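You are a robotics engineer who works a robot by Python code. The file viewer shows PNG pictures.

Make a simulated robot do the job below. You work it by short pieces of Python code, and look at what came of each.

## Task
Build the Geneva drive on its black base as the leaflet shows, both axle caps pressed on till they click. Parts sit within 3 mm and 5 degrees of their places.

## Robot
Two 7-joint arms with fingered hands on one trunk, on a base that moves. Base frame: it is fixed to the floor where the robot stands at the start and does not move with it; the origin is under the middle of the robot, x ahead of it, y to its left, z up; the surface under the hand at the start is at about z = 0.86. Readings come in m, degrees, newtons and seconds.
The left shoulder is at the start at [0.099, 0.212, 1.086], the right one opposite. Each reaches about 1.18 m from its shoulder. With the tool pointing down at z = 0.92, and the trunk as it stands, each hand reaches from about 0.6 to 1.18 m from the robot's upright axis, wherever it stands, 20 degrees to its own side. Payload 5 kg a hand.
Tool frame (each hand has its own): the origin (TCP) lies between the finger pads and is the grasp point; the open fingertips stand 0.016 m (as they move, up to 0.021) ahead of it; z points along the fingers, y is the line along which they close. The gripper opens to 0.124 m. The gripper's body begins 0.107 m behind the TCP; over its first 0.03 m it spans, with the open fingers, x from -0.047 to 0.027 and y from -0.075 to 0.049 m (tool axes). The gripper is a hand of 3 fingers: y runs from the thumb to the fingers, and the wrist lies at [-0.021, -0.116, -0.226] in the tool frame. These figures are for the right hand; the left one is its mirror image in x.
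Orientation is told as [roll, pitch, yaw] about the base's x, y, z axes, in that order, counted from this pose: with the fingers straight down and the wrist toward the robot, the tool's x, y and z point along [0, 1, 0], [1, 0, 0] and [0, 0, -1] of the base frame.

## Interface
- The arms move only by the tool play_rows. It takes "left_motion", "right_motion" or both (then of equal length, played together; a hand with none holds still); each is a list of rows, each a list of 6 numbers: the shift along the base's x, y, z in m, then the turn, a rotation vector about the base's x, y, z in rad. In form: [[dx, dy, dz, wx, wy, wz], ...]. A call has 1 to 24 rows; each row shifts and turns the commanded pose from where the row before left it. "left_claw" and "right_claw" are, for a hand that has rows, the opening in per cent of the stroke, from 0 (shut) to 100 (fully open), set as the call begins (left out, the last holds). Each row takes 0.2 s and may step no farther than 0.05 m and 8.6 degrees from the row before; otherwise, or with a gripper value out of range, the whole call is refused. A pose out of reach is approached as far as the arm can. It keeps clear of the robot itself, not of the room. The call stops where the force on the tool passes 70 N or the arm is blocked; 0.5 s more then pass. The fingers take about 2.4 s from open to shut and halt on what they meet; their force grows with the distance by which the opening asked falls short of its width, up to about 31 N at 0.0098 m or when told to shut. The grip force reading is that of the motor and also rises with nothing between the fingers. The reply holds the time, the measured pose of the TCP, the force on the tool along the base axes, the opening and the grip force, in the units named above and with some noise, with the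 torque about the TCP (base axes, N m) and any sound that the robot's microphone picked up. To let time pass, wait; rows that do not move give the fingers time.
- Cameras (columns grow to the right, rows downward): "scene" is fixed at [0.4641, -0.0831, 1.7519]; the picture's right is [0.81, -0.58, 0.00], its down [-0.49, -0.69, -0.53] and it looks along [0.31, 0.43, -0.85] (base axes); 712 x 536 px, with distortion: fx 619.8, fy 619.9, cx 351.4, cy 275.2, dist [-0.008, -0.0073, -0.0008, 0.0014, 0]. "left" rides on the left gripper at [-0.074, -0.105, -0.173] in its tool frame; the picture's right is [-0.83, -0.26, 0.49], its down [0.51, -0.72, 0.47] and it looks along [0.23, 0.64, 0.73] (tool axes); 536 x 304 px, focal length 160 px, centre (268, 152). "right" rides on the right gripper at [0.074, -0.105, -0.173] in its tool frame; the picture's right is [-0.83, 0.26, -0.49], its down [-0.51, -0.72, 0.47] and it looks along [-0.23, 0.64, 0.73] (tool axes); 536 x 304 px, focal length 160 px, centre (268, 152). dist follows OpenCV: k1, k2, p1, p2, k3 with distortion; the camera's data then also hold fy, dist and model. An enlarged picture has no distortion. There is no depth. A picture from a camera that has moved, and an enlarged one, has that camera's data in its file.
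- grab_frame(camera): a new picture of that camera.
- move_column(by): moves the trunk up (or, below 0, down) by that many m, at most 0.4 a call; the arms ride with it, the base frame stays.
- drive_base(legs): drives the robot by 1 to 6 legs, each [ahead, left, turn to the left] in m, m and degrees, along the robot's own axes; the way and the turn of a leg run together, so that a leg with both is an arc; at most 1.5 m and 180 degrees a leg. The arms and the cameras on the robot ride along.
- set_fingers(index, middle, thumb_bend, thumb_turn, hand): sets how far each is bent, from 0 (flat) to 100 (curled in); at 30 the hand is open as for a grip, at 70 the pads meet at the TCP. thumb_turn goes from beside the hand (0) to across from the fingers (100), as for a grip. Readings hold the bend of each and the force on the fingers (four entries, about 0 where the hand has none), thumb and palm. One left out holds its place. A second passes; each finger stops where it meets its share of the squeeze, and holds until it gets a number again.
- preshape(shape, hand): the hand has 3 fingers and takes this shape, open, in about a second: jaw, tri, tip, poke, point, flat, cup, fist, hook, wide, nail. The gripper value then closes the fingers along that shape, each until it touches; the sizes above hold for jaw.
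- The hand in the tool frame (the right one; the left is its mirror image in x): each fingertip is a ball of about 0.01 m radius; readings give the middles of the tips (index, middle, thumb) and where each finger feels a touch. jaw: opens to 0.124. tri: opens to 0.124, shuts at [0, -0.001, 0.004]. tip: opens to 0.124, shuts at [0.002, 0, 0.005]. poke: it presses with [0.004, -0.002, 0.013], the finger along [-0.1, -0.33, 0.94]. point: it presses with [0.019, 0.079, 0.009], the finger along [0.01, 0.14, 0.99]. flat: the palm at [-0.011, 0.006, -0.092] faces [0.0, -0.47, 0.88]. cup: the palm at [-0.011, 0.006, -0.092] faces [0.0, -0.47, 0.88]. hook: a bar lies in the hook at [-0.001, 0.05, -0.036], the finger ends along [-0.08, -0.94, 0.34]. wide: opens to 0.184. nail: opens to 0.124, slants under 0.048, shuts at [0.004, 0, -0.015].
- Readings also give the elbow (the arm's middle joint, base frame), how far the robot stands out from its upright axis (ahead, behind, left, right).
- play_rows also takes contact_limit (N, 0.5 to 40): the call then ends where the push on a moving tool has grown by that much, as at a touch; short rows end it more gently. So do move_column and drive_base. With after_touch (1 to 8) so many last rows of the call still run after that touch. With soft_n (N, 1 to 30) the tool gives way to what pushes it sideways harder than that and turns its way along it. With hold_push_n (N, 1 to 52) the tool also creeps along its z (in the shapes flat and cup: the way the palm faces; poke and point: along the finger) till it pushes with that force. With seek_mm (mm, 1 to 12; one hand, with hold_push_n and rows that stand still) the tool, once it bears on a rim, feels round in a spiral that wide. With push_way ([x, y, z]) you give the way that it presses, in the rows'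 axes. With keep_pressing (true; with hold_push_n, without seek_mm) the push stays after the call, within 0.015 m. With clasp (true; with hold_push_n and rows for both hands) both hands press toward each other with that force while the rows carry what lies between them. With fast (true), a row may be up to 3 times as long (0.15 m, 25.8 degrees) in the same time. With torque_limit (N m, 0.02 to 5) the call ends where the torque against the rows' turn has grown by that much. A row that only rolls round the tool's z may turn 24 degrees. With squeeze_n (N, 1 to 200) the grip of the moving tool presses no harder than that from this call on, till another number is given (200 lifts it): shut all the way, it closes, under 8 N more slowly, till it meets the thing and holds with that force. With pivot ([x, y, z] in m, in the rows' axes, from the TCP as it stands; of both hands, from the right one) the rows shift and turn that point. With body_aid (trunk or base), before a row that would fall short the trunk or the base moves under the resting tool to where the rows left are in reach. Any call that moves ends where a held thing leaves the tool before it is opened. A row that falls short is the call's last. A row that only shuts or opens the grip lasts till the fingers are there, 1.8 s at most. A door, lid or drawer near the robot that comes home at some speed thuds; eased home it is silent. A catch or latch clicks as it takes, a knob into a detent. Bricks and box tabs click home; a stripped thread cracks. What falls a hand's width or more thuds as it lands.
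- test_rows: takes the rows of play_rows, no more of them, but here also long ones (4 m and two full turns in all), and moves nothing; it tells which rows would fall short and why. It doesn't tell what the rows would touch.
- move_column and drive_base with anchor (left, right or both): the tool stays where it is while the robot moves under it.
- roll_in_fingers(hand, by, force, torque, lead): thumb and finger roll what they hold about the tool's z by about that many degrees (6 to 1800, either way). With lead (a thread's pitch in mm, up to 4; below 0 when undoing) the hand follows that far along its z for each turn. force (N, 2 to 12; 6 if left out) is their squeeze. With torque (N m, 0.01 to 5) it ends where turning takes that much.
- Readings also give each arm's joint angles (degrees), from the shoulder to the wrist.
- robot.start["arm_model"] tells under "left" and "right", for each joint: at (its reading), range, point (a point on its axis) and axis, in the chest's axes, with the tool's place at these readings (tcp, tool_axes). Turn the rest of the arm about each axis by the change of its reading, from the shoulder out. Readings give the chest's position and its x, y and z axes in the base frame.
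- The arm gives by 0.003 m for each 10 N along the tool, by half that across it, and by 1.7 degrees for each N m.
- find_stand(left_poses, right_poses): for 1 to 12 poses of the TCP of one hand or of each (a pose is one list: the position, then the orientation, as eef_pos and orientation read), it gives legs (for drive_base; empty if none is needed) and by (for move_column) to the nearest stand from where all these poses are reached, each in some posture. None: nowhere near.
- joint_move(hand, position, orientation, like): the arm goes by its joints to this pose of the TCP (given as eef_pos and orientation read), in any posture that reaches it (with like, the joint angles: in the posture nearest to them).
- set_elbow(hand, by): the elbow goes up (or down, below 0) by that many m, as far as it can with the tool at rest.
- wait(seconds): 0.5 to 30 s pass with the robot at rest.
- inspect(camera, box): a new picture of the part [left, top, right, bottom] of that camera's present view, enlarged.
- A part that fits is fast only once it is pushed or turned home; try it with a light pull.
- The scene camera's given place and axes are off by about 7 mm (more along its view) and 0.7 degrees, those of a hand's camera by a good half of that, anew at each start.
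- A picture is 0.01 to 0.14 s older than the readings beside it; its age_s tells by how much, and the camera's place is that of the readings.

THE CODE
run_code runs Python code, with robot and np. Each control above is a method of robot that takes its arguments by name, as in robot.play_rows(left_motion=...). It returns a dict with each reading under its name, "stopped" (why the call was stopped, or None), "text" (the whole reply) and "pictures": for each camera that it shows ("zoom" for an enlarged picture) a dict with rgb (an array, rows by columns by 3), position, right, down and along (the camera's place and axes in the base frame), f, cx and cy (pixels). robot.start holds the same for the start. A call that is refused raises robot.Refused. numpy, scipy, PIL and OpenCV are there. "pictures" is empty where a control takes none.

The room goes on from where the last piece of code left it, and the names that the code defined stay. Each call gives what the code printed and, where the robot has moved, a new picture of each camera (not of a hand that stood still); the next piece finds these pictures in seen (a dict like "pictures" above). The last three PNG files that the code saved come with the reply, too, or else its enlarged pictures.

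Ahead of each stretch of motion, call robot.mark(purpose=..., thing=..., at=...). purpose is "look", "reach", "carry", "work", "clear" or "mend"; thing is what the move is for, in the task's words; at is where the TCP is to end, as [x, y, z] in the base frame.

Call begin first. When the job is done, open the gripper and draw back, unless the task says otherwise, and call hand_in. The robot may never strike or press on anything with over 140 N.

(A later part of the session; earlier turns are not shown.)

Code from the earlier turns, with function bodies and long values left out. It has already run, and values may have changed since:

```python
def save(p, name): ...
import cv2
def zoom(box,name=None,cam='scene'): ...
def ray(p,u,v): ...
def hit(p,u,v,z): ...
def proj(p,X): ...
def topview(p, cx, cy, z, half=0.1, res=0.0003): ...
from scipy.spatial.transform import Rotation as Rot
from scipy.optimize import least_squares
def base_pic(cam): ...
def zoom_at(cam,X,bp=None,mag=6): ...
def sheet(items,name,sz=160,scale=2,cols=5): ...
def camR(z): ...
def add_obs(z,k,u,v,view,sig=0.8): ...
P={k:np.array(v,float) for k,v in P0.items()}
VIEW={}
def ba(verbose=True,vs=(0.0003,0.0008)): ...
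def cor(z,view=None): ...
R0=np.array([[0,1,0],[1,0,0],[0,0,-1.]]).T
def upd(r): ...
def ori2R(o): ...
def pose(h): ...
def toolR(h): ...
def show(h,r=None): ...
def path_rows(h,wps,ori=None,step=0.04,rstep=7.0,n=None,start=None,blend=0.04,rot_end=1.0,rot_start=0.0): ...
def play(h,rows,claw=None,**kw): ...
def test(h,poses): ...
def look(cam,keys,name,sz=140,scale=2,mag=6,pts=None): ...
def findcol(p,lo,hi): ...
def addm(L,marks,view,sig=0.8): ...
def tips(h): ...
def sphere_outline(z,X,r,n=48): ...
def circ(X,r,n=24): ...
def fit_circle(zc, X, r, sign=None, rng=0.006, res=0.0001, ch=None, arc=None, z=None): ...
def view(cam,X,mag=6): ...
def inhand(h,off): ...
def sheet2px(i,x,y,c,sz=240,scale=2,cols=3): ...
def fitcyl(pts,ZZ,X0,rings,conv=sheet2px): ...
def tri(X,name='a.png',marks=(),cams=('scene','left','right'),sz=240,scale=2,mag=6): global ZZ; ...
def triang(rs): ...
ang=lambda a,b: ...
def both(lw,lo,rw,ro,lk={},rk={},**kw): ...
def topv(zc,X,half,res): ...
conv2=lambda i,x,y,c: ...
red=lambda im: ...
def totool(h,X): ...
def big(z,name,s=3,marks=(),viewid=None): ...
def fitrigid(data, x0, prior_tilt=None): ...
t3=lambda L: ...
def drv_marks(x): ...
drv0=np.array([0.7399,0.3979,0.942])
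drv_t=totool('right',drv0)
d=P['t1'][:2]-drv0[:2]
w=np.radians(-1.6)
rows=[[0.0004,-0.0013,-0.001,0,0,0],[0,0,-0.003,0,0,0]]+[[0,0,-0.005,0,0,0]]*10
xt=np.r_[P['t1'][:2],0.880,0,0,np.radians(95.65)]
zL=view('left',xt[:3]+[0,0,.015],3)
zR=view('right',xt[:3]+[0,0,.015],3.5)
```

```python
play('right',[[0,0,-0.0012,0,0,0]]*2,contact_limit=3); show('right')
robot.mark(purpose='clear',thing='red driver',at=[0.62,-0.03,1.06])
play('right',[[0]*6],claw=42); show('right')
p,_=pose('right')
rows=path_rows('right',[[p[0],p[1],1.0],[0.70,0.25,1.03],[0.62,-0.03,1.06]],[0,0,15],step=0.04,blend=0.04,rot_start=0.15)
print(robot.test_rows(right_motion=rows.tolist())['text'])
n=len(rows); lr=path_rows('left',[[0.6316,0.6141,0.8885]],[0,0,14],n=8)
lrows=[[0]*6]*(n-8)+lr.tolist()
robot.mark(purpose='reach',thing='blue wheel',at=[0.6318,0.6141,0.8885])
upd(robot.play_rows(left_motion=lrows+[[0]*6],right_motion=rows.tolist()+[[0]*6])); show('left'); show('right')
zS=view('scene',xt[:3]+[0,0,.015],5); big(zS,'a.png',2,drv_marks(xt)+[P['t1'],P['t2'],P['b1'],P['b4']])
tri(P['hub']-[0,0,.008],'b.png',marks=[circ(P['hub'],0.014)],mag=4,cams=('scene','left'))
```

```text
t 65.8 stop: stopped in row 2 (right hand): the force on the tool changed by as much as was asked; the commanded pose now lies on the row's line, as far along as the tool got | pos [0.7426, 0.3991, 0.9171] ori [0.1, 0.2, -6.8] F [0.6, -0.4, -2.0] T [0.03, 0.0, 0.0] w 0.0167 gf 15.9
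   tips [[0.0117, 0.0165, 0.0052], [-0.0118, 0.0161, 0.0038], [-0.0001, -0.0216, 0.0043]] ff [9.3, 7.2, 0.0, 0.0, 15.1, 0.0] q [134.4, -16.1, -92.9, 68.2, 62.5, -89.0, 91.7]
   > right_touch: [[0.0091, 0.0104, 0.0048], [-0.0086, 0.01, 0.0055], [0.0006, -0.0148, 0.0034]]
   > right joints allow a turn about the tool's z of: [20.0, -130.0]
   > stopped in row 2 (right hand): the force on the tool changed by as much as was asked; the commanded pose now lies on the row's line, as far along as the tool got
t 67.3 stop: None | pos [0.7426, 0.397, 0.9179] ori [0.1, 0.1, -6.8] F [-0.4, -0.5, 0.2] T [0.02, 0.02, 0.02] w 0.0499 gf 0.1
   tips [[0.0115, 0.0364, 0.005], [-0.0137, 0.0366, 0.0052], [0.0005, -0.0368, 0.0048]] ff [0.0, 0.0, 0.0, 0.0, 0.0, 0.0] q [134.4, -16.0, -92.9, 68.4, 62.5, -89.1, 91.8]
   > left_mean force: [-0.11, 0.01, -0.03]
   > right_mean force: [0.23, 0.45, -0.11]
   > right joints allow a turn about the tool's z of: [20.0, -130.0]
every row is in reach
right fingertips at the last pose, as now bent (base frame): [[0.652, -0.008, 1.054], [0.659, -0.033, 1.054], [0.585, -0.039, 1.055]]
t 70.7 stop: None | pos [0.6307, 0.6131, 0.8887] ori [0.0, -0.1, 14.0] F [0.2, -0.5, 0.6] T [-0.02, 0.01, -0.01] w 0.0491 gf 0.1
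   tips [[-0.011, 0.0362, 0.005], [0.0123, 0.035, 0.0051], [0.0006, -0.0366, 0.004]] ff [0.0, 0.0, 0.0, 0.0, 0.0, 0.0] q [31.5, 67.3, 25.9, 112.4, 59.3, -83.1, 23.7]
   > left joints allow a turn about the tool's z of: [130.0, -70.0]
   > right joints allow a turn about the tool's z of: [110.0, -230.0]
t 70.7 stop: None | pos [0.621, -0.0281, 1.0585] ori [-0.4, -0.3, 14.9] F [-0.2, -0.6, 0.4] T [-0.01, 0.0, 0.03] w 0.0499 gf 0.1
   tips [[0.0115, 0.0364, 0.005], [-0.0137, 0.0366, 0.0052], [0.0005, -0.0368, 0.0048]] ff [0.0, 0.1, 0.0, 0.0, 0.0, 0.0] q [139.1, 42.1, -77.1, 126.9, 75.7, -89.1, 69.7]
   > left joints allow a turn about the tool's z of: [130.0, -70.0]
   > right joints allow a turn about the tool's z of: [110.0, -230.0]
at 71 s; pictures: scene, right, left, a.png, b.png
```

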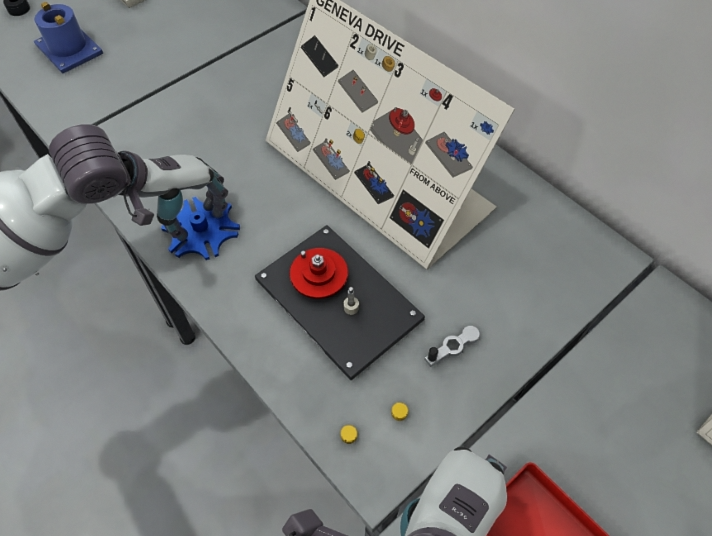

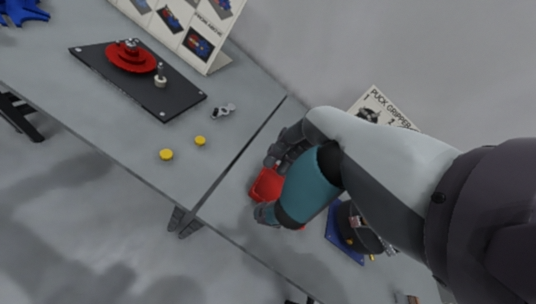

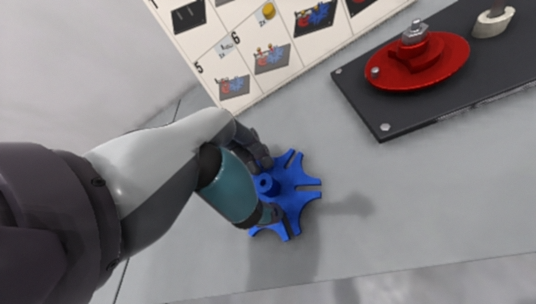

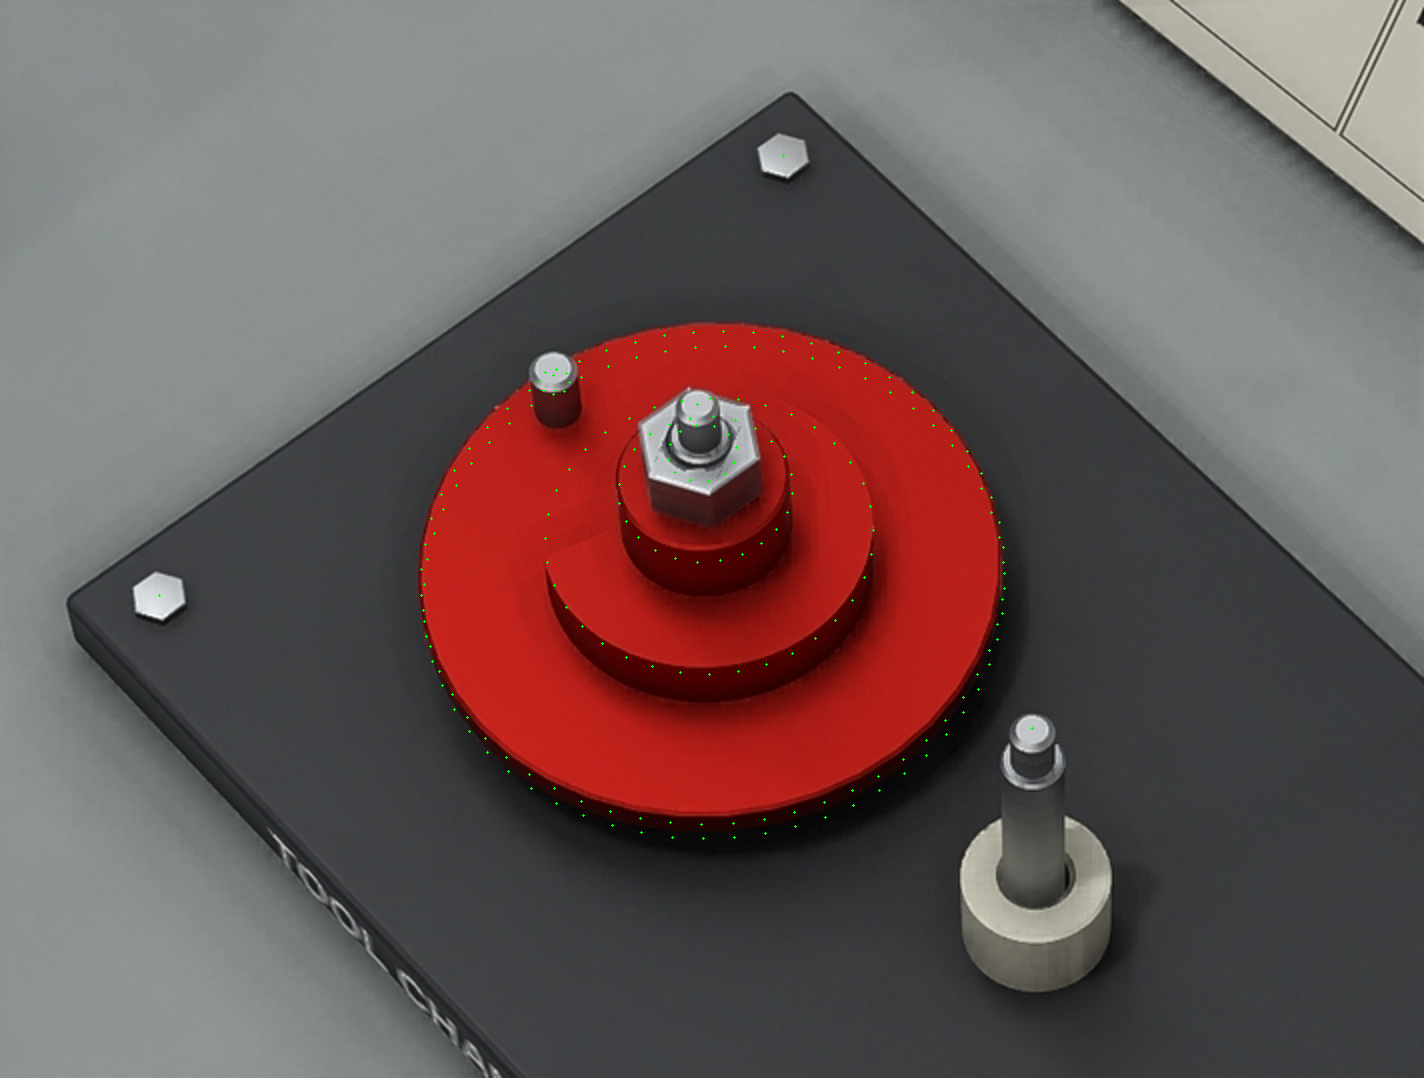

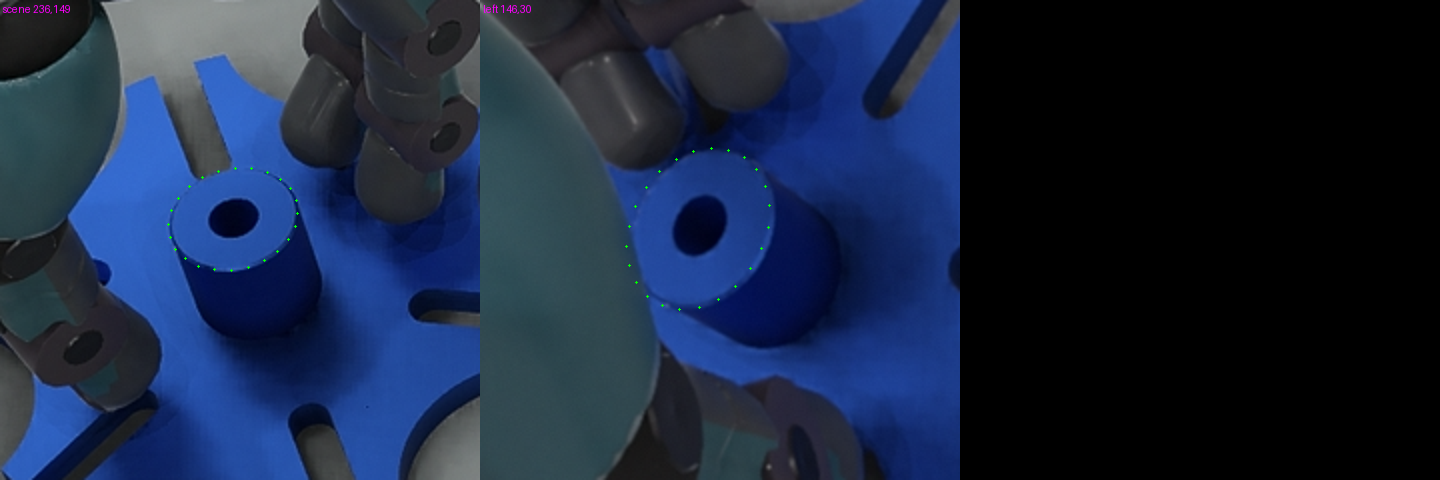

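```python
def zat(zc,uv,xy):
    o,d=ray(zc,*uv); t=((np.array(xy)-o[:2])@d[:2])/(d[:2]@d[:2]); X=o+t*d; return X.round(4)
cS=cor(zS)
print('white top',zat(cS,(1036/2,878/2),P['t2'][:2]),'hex top',zat(cS,(700/2,442/2),P['t1'][:2]),'shoulder',zat(cS,(1033/2,763/2),P['t2'][:2]),'disc top',zat(cS,(711/2,569/2),P['t1'][:2]))
pn=hit(cS,553.5/2,368/2,0.8985); print(pn,np.degrees(np.arctan2(*(pn-P['t1'])[1::-1])))
play('left',[[0.0008,0.001,0,0,0,0]]+[[0]*6]*9,claw=0,squeeze_n=18); show('left')
```

```text
white top [0.7502 0.3204 0.8879] hex top [0.7418 0.4    0.9235] shoulder [0.7499 0.3206 0.9239] disc top [0.7417 0.4001 0.8856]
[0.73868817 0.4408372  0.8985    ] 94.71386855676393
t 72.9 stop: None | pos [0.6309, 0.615, 0.8875] ori [0.0, -0.1, 14.0] F [-0.4, 0.1, -0.1] T [-0.03, 0.03, 0.0] w 0.0179 gf 12.6
   tips [[-0.0133, 0.0166, 0.0047], [0.0135, 0.0158, 0.0033], [0.0001, -0.021, 0.0031]] ff [6.2, 4.9, 0.0, 0.1, 10.4, 0.1] q [31.6, 67.4, 25.8, 112.1, 59.3, -83.0, 23.6]
   > left_mean force: [0.4, -0.01, 0.04]
   > left_touch: [[-0.0086, 0.012, 0.0044], [0.0063, 0.0124, 0.004], [-0.0002, -0.0136, 0.0028]]
   > right_mean force: [0.19, -0.11, 0.03]
   > left joints allow a turn about the tool's z of: [130.0, -70.0]
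at 73 s; pictures: scene, left
```

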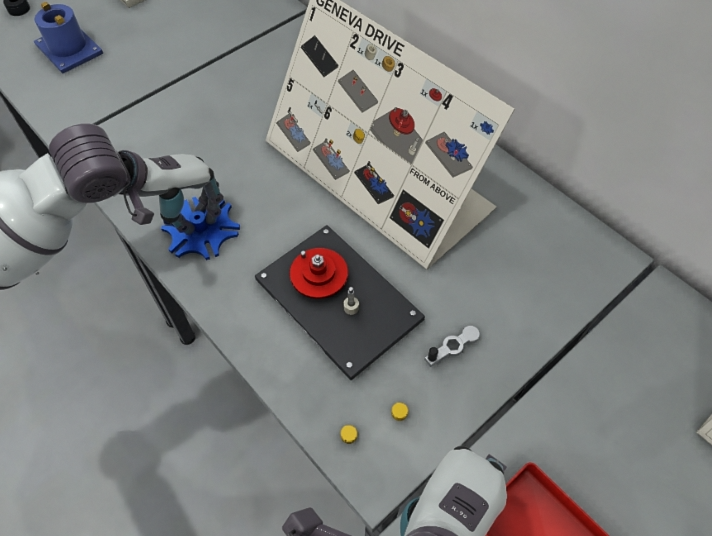

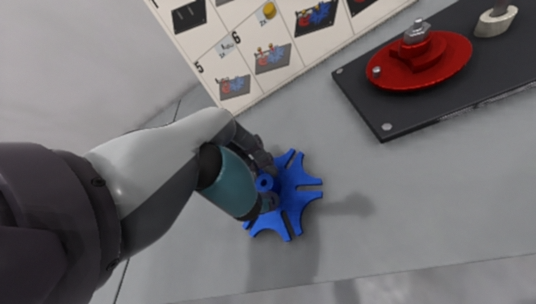

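```python
robot.mark(purpose='carry',thing='blue wheel',at=[0.750,0.3206,0.917])
p,r=pose('left'); hub_t=totool('left',P['hub']); print(hub_t)
yaw=1.75; off=(ori2R([0,0,yaw]).as_matrix()@R0)@np.array([-0.0005,0.0005,0])
tgt=np.r_[P['t2'][:2]-off[:2],0.970]
up=[[0,0,0.003,0,0,0],[0,0,0.007,0,0,0]]
rows=path_rows('left',[[p[0],p[1],0.985],[tgt[0],tgt[1],0.985],tgt],ori=[0,0,yaw],start=(p+[0,0,.010],r),step=0.03,blend=0.06,rot_start=0.15,rot_end=0.9)
play('left',up+rows.tolist()+[[0]*6]); show('left')
Xw=inhand('left',[-0.0005,0.0005,0.028])
zS=view('scene',Xw,5); zL=view('left',Xw,2.2); zR=view('right',Xw,5)
big(zS,'a.png',2,[P['t1'],P['b2'],P['b3'],P['b4'],P['b1']]); big(zL,'b.png',3,[P['t1'],P['b2'],P['b3'],P['b4'],P['b1']]); big(zR,'c.png',3,[P['t1'],P['b2'],P['b3'],P['b4'],P['b1']])
```

```text
[-0.0005979   0.00091051 -0.00485203]
t 77.2 stop: None | pos [0.7515, 0.3198, 0.9697] ori [0.0, 0.0, 1.7] F [0.5, -0.4, -2.6] T [0.0, -0.04, 0.01] w 0.0184 gf 18.1
   tips [[-0.0133, 0.0166, 0.0047], [0.0117, 0.0161, 0.0032], [0.0001, -0.021, 0.0031]] ff [10.9, 8.3, 0.0, 0.0, 14.5, 0.0] q [3.9, 128.4, 28.0, 114.3, 82.4, -44.7, 60.2]
   > left_touch: [[-0.0082, 0.0118, 0.0044], [0.0072, 0.0123, 0.0053], [-0.0014, -0.013, 0.0027]]
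   > left joints allow a turn about the tool's z of: [200.0, -130.0]
at 77 s; pictures: scene, left, a.png, b.png, c.png
```

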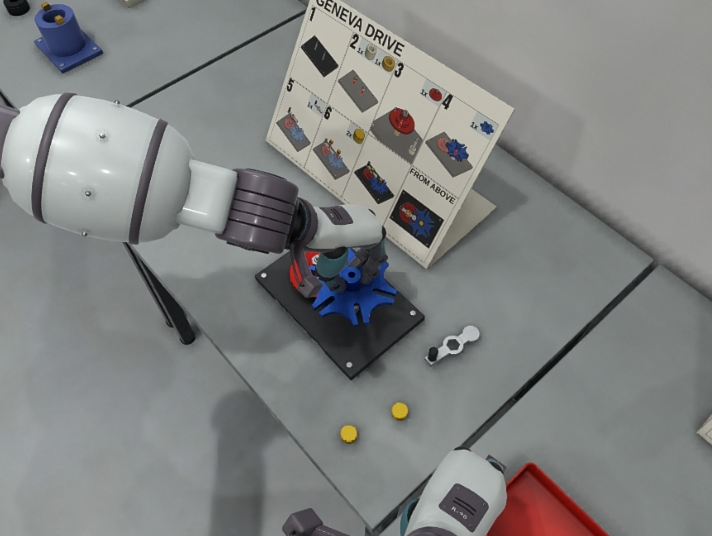

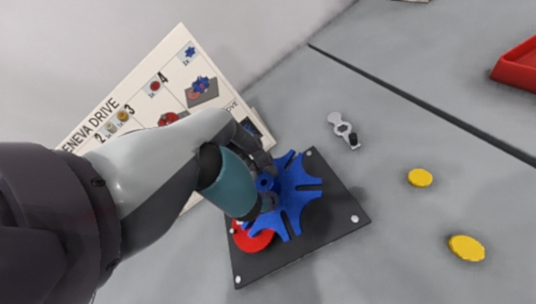

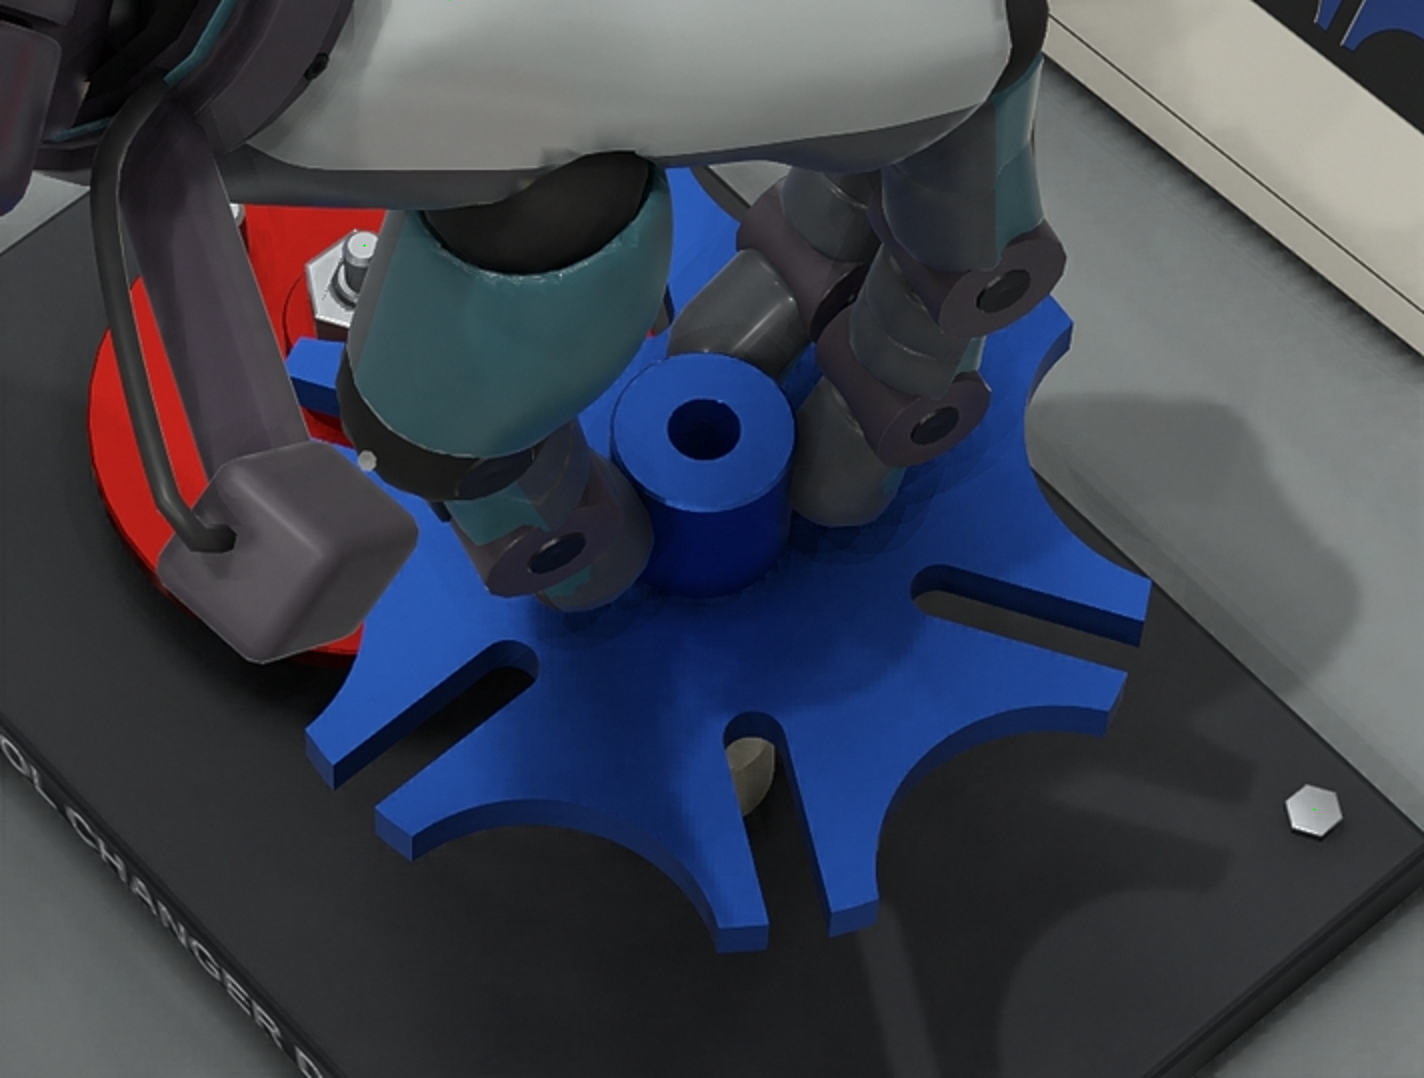

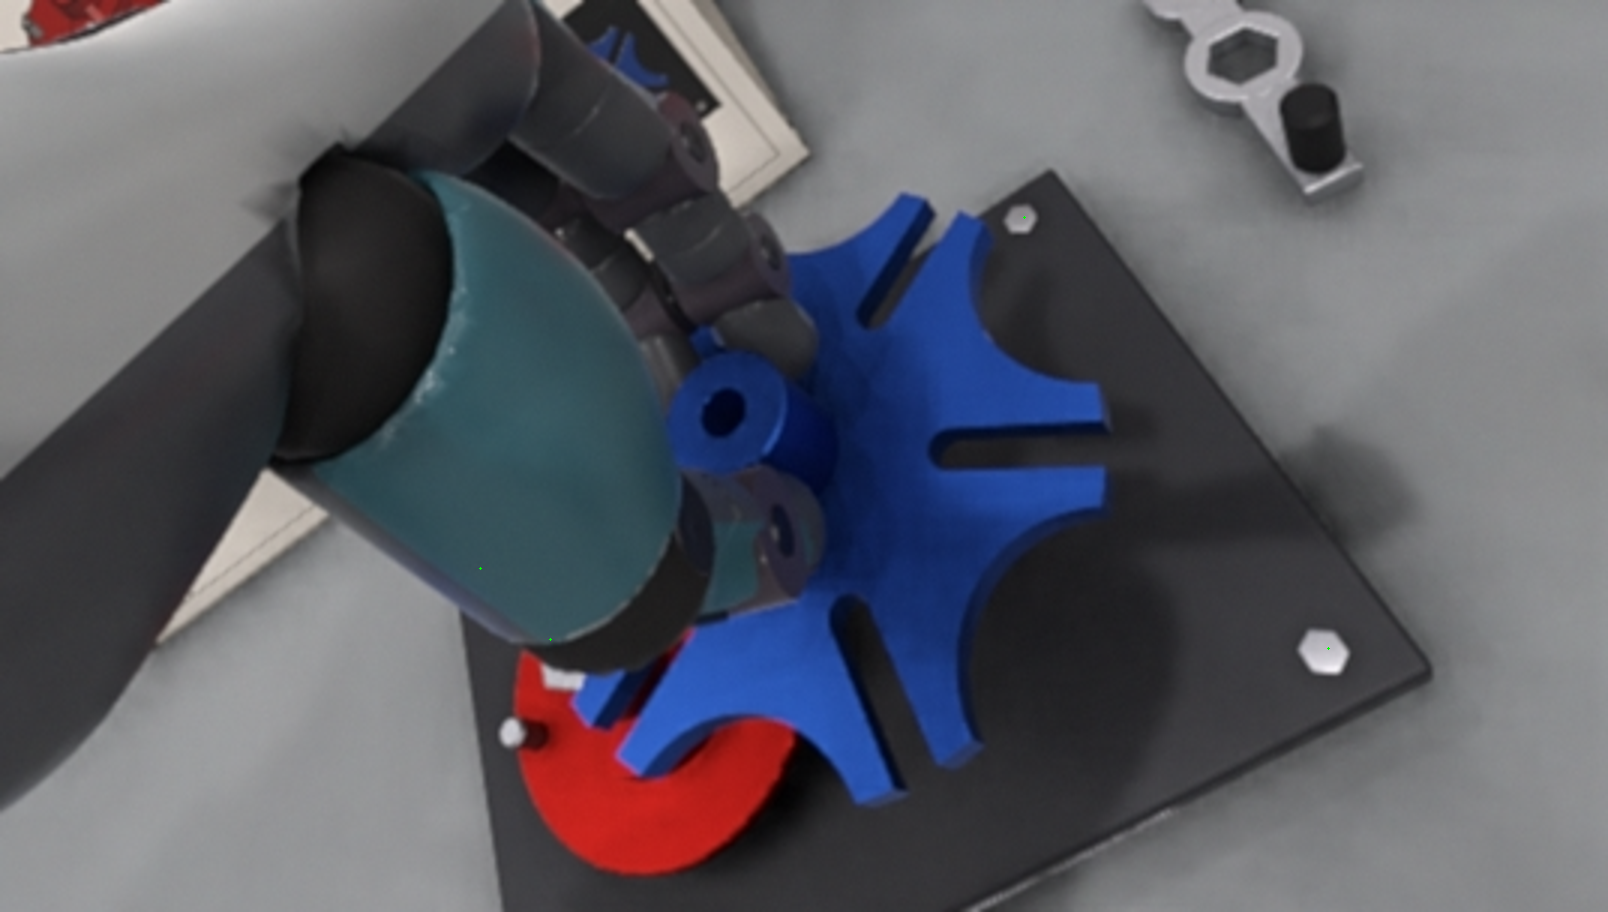

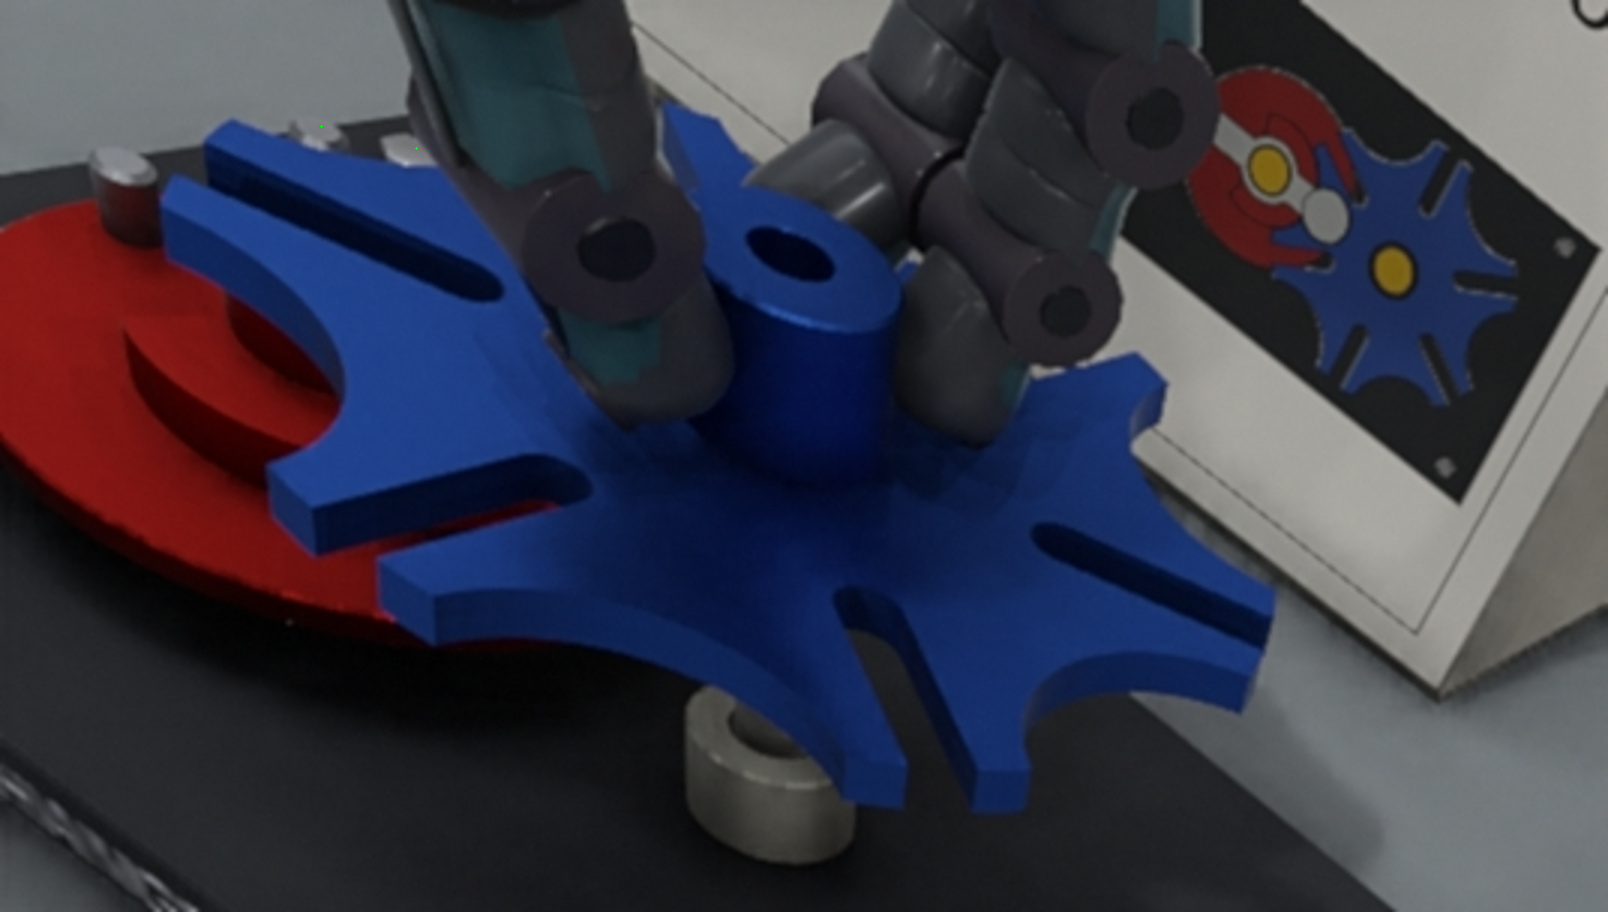

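```python
def autobolts(cam,viewid,keys=('b1','b2','b3','b4')):
    bp=base_pic(cam); bp['cam']=cam; bpc=cor(bp); h,w=bp['rgb'].shape[:2]; got=[]
    for k in keys:
        u,v=proj(bpc,P[k])
        if not(8<u<w-8 and 8<v<h-8): continue
        z=zoom_at(cam,P[k],bpc); zc=cor(z); half=0.012; res=0.0001
        g=topv(zc,P[k],half,res).astype(np.float32); sat=g.max(2)-g.min(2); g=g.mean(2)
        bg=np.median(g); top=np.percentile(g[80:160,80:160],50)
        if top-bg<25: continue
        n,lab,st,ce=cv2.connectedComponentsWithStats(((g>bg+0.45*(top-bg))&(sat<40)).astype(np.uint8))
        l=lab[120,120]
        area=st[l,4]*res*res*1e6
        if l==0 or not 50<area<75: got.append((k,'no',round(area))); continue
        X=np.array([P[k][0]+half-(ce[l][1]+.5)*res,P[k][1]+half-(ce[l][0]+.5)*res,P[k][2]])
        add_obs(z,k,*proj(zc,X),viewid,0.6); got.append((k,((X-P[k])[:2]*1000).round(1),round(area)))
    print(cam,got)
autobolts('right','right4'); autobolts('left','left4')
ba(False,vs=(0.0008,0.001)); print({k:(v[:3]*1000).round(1) for k,v in VIEW.items() if k[-1]=='4'},P['t1'],P['t2'])
def fitwheel(obs,x0,shape0,free=True):
    def model(k,code,sh):
        if k=='hub': return np.array([0,0,sh[4]])
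        a=np.radians(60*'DEFABC'.index(k)); r,w=(sh[0],sh[1]) if code[0]=='i' else (sh[2],sh[3]); w=w if code[1]=='+' else -w
        return np.array([r*np.cos(a)-w*np.sin(a),r*np.sin(a)+w*np.cos(a),0])
    def res(x):
        sh=x[6:] if free else shape0
        Rm=Rot.from_rotvec([x[3],x[4],0]).as_matrix()@Rot.from_euler('z',x[5]).as_matrix(); e=[]
        for zc,s,L in obs:
            for k,code,(a,b) in L:
                o,dv=ray(zc,(a+.5)/s,(b+.5)/s); w=x[:3]+Rm@model(k,code,sh)-o; e+=list((w-dv*(w@dv))*1000)
        return np.r_[e,(x[6:]-shape0)*100]
    s=least_squares(res,np.r_[x0,shape0],x_scale=[.001]*3+[.02]*3+[.001]*5,loss='soft_l1',f_scale=.3)
    n=Rot.from_rotvec([s.x[3],s.x[4],0]).as_matrix()[:,2]
    print('top centre',s.x[:3].round(4),'n',n.round(3),'yaw',np.degrees(s.x[5]).round(2),'shape',s.x[6:].round(4),'rms',np.sqrt((s.fun**2).mean()).round(2)); return s.x[:6],n,s.x[6:]
def four(k,L): return [(k,c,p) for c,p in zip(['o-','i-','i+','o+'],L) if p]
oS=four('A',[(305,731),(335,763),(375,806),(412,835)])+four('B',[(716,928),(768,925),(831,912),(877,901)])+four('C',[(1108,711),(1127,673),(1143,622),(1151,579)])+four('D',[(1073,323)])+four('F',[(300,338),(286,362)])+[('hub','',(704,429))]
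oR=four('F',[(232,120),(205,141),(180,174),(161,198)])+four('A',[(268,464),(314,507),(379,559),(434,596)])+four('B',[(846,764),(906,765),(974,770),(1029,770)])+four('C',[(1246,678),(1262,652),(1272,617),(1274,592)])+four('D',[(1167,385),(1137,352)])+[('hub','',(790,254))]
oL=four('A',[(856,803),(893,792),(938,762),(968,743)])+four('B',[(1101,502),(1105,465),(1103,422),(1098,383)])+four('C',[(979,219),(959,211),(924,199),(903,193)])+[('hub','',(723,411))]
sh0=np.array([.069,.0049,.0682,.012,.026])
xw,nw,sh=fitwheel([(cor(zS),2,oS),(cor(zR,'right4'),3,oR),(cor(zL,'left4'),3,oL)],np.r_[Xw+[0,0,.008],0,0,.1],sh0)
fitwheel([(cor(zS),2,oS),(cor(zR,'right4'),3,oR)],xw,sh)
fitwheel([(cor(zS),2,oS),(cor(zL,'left4'),3,oL)],xw,sh)
```

```text
right [('b1', 'no', 49), ('b2', array([-1.1,  0.2]), 66), ('b3', array([-0.7,  0.3]), 62), ('b4', array([-0.6, -0.3]), 64)]
left [('b2', array([0.5, 1.2]), 65), ('b3', array([-0.1,  1.2]), 60), ('b4', array([-0.1,  2.5]), 62)]
{'left4': array([0.8, 0. , 0.5]), 'right4': array([ 0.6, -0. , -0.3])} [0.74216227 0.40010066 0.9339117 ] [0.75004602 0.32084311 0.93394677]
top centre [0.7503 0.3204 0.9481] n [ 0.03  -0.029  0.999] yaw 6.68 shape [0.0687 0.0047 0.068  0.0118 0.0266] rms 0.28
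top centre [0.7503 0.3203 0.9482] n [ 0.028 -0.03   0.999] yaw 6.62 shape [0.0686 0.0047 0.0679 0.0119 0.0266] rms 0.25
top centre [0.7501 0.3203 0.9487] n [ 0.031 -0.033  0.999] yaw 6.78 shape [0.0688 0.0047 0.068  0.0117 0.0265] rms 0.29
at 77 s; pictures: 384_zoom.png, 385_zoom.png, 386_zoom.png
```

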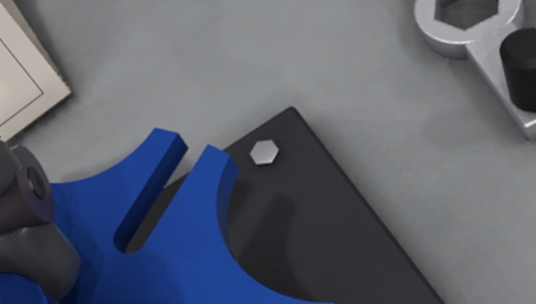

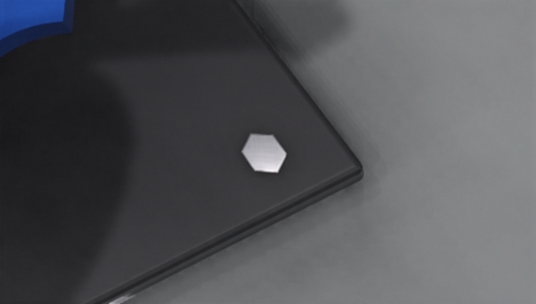

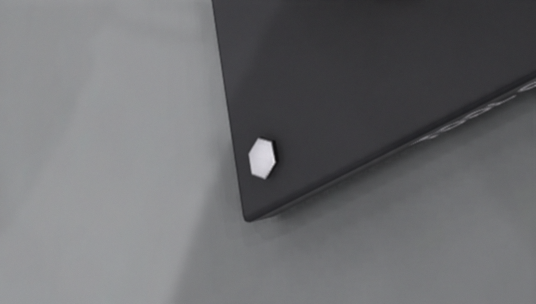

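```python
p,_=pose('left'); B=xw[:3]-0.008*nw; wh_t=totool('left',B); d=P['t2'][:2]-B[:2]
w=np.array([nw[1],-nw[0],np.radians(5.65)-xw[5]]); print(d,w)
rows=[[d[0]/2,d[1]/2,-0.001,*(w/2)],[d[0]/2,d[1]/2,-0.002,*(w/2)]]+[[0,0,-0.0045,0,0,0]]*8
play('left',rows,pivot=list(B-p),contact_limit=5); show('left'); print(inhand('left',wh_t))
Xw=inhand('left',wh_t)
def wheel_marks(c,yaw):
    M=[]
    for k in range(6):
        a=np.radians(yaw+60*k)
        for r,w in [(sh[0],sh[1]),(sh[0],-sh[1]),(sh[2],sh[3]),(sh[2],-sh[3])]: M.append(c+[r*np.cos(a)-w*np.sin(a),r*np.sin(a)+w*np.cos(a),0])
    return [np.array(M),c+[0,0,sh[4]]]
mk=wheel_marks(np.r_[P['t2'][:2],Xw[2]+0.008],5.65)
zS=view('scene',Xw+[0,.02,0],4.5); zR=view('right',Xw+[0,.02,0],4.5)
big(zS,'a.png',2,mk); big(zR,'c.png',3,mk,'right4')
```

```text
[-1.78438832e-05  2.35907775e-04] [-0.02898961 -0.02970179 -0.01789026]
t 79.7 stop: None | pos [0.7487, 0.3218, 0.9324] ori [-1.8, -1.7, 0.8] F [1.2, -1.9, -1.5] T [-0.04, -0.03, -0.01] w 0.0188 gf 17.7
   tips [[-0.0133, 0.0166, 0.0047], [0.0117, 0.0161, 0.0032], [0.0001, -0.021, 0.0031]] ff [12.4, 7.1, 0.0, 0.1, 14.6, 0.0] q [1.1, 126.0, 27.0, 116.0, 75.1, -40.7, 64.7]
   > left_touch: [[-0.0091, 0.0122, 0.0047], [0.0071, 0.0124, 0.0043], [-0.0011, -0.0127, 0.0036]]
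   > left joints allow a turn about the tool's z of: [210.0, -130.0]
[0.74816706 0.32171356 0.90281433]
at 80 s; pictures: scene, left, a.png, c.png
```

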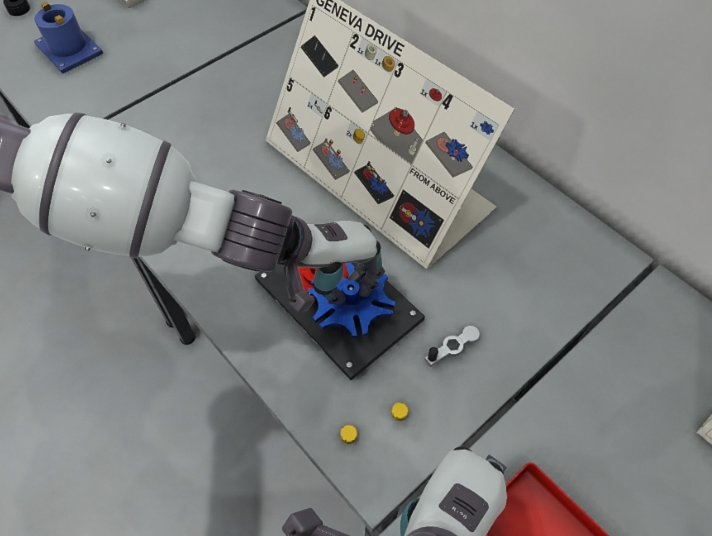

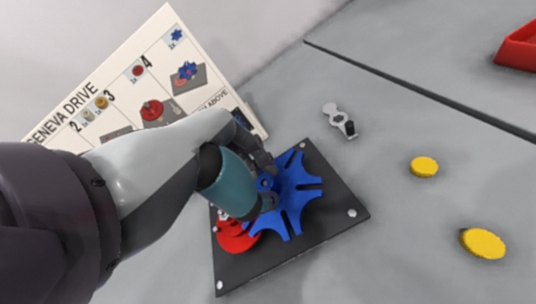

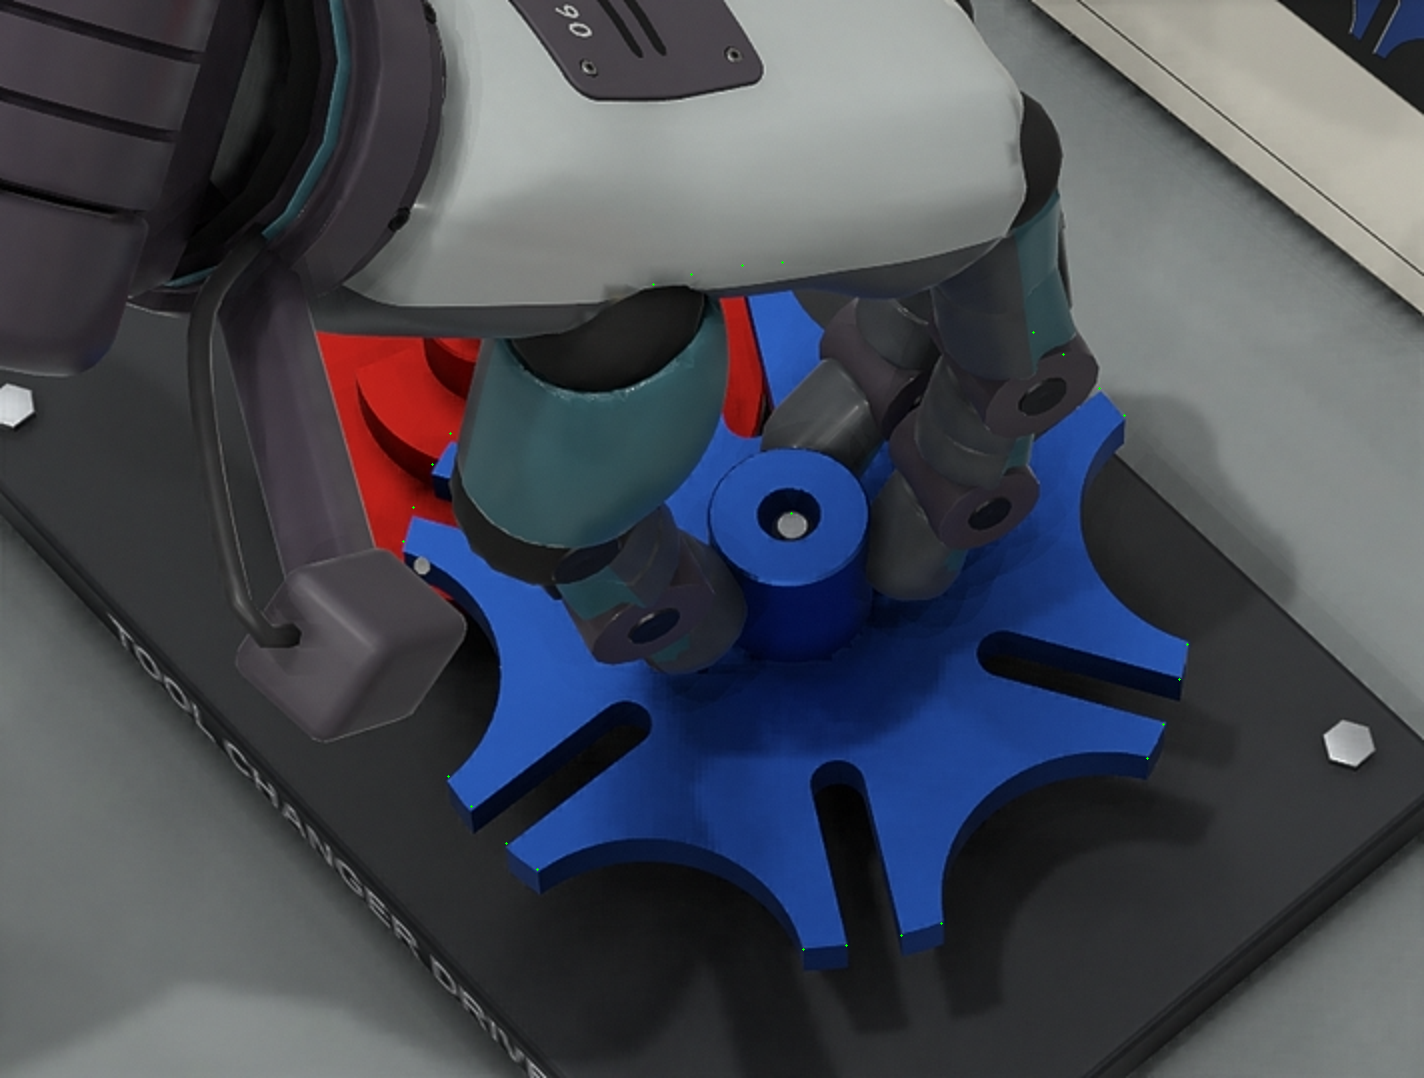

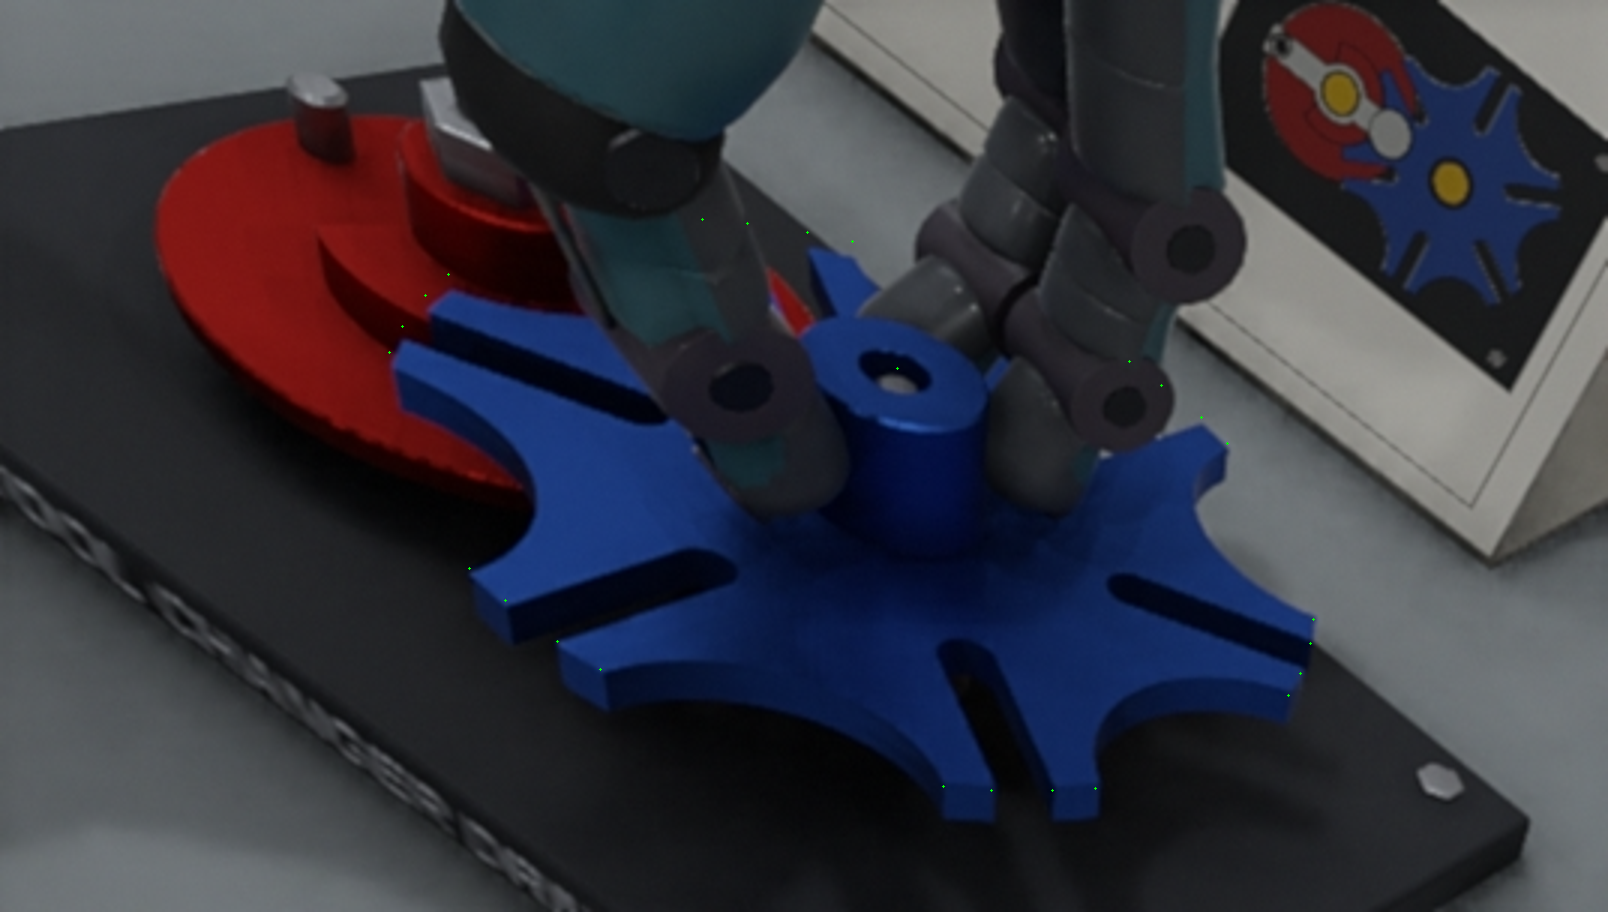

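```python
play('left',[[0.0009,-0.001,-0.001,0,0,0]]+[[0,0,-0.003,0,0,0]]*6,contact_limit=5); show('left'); print(inhand('left',wh_t))
mk=wheel_marks(np.r_[P['t2'][:2],0.896],5.65)
Xw=np.r_[P['t2'][:2],0.89]
zS=view('scene',Xw+[0,.02,0],4.5); zR=view('right',Xw+[0,.02,0],4.5)
big(zS,'a.png',2,mk); big(zR,'c.png',3,mk,'right4')
```

```text
t 81.7 stop: stopped in row 7 (left hand): the force on the tool changed by as much as was asked; the commanded pose now lies on the row's line, as far along as the tool got | pos [0.7507, 0.3213, 0.9187] ori [-1.8, -1.7, 0.8] F [-0.3, 0.1, -1.2] T [0.02, 0.02, 0.01] w 0.019 gf 18.0
   tips [[-0.0133, 0.0166, 0.0047], [0.0117, 0.0161, 0.0032], [0.0001, -0.021, 0.0031]] ff [11.8, 8.4, 0.1, 0.0, 15.7, 0.0] q [-0.2, 126.2, 26.9, 116.0, 73.2, -40.1, 66.2]
   > left_touch: [[-0.0095, 0.0121, 0.0036], [0.0077, 0.0111, 0.0054], [-0.0009, -0.0128, 0.003]]
   > left joints allow a turn about the tool's z of: [210.0, -130.0]
   > stopped in row 7 (left hand): the force on the tool changed by as much as was asked; the commanded pose now lies on the row's line, as far along as the tool got
[0.75016706 0.32121356 0.88911433]
at 82 s; pictures: scene, left, a.png, c.png
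```

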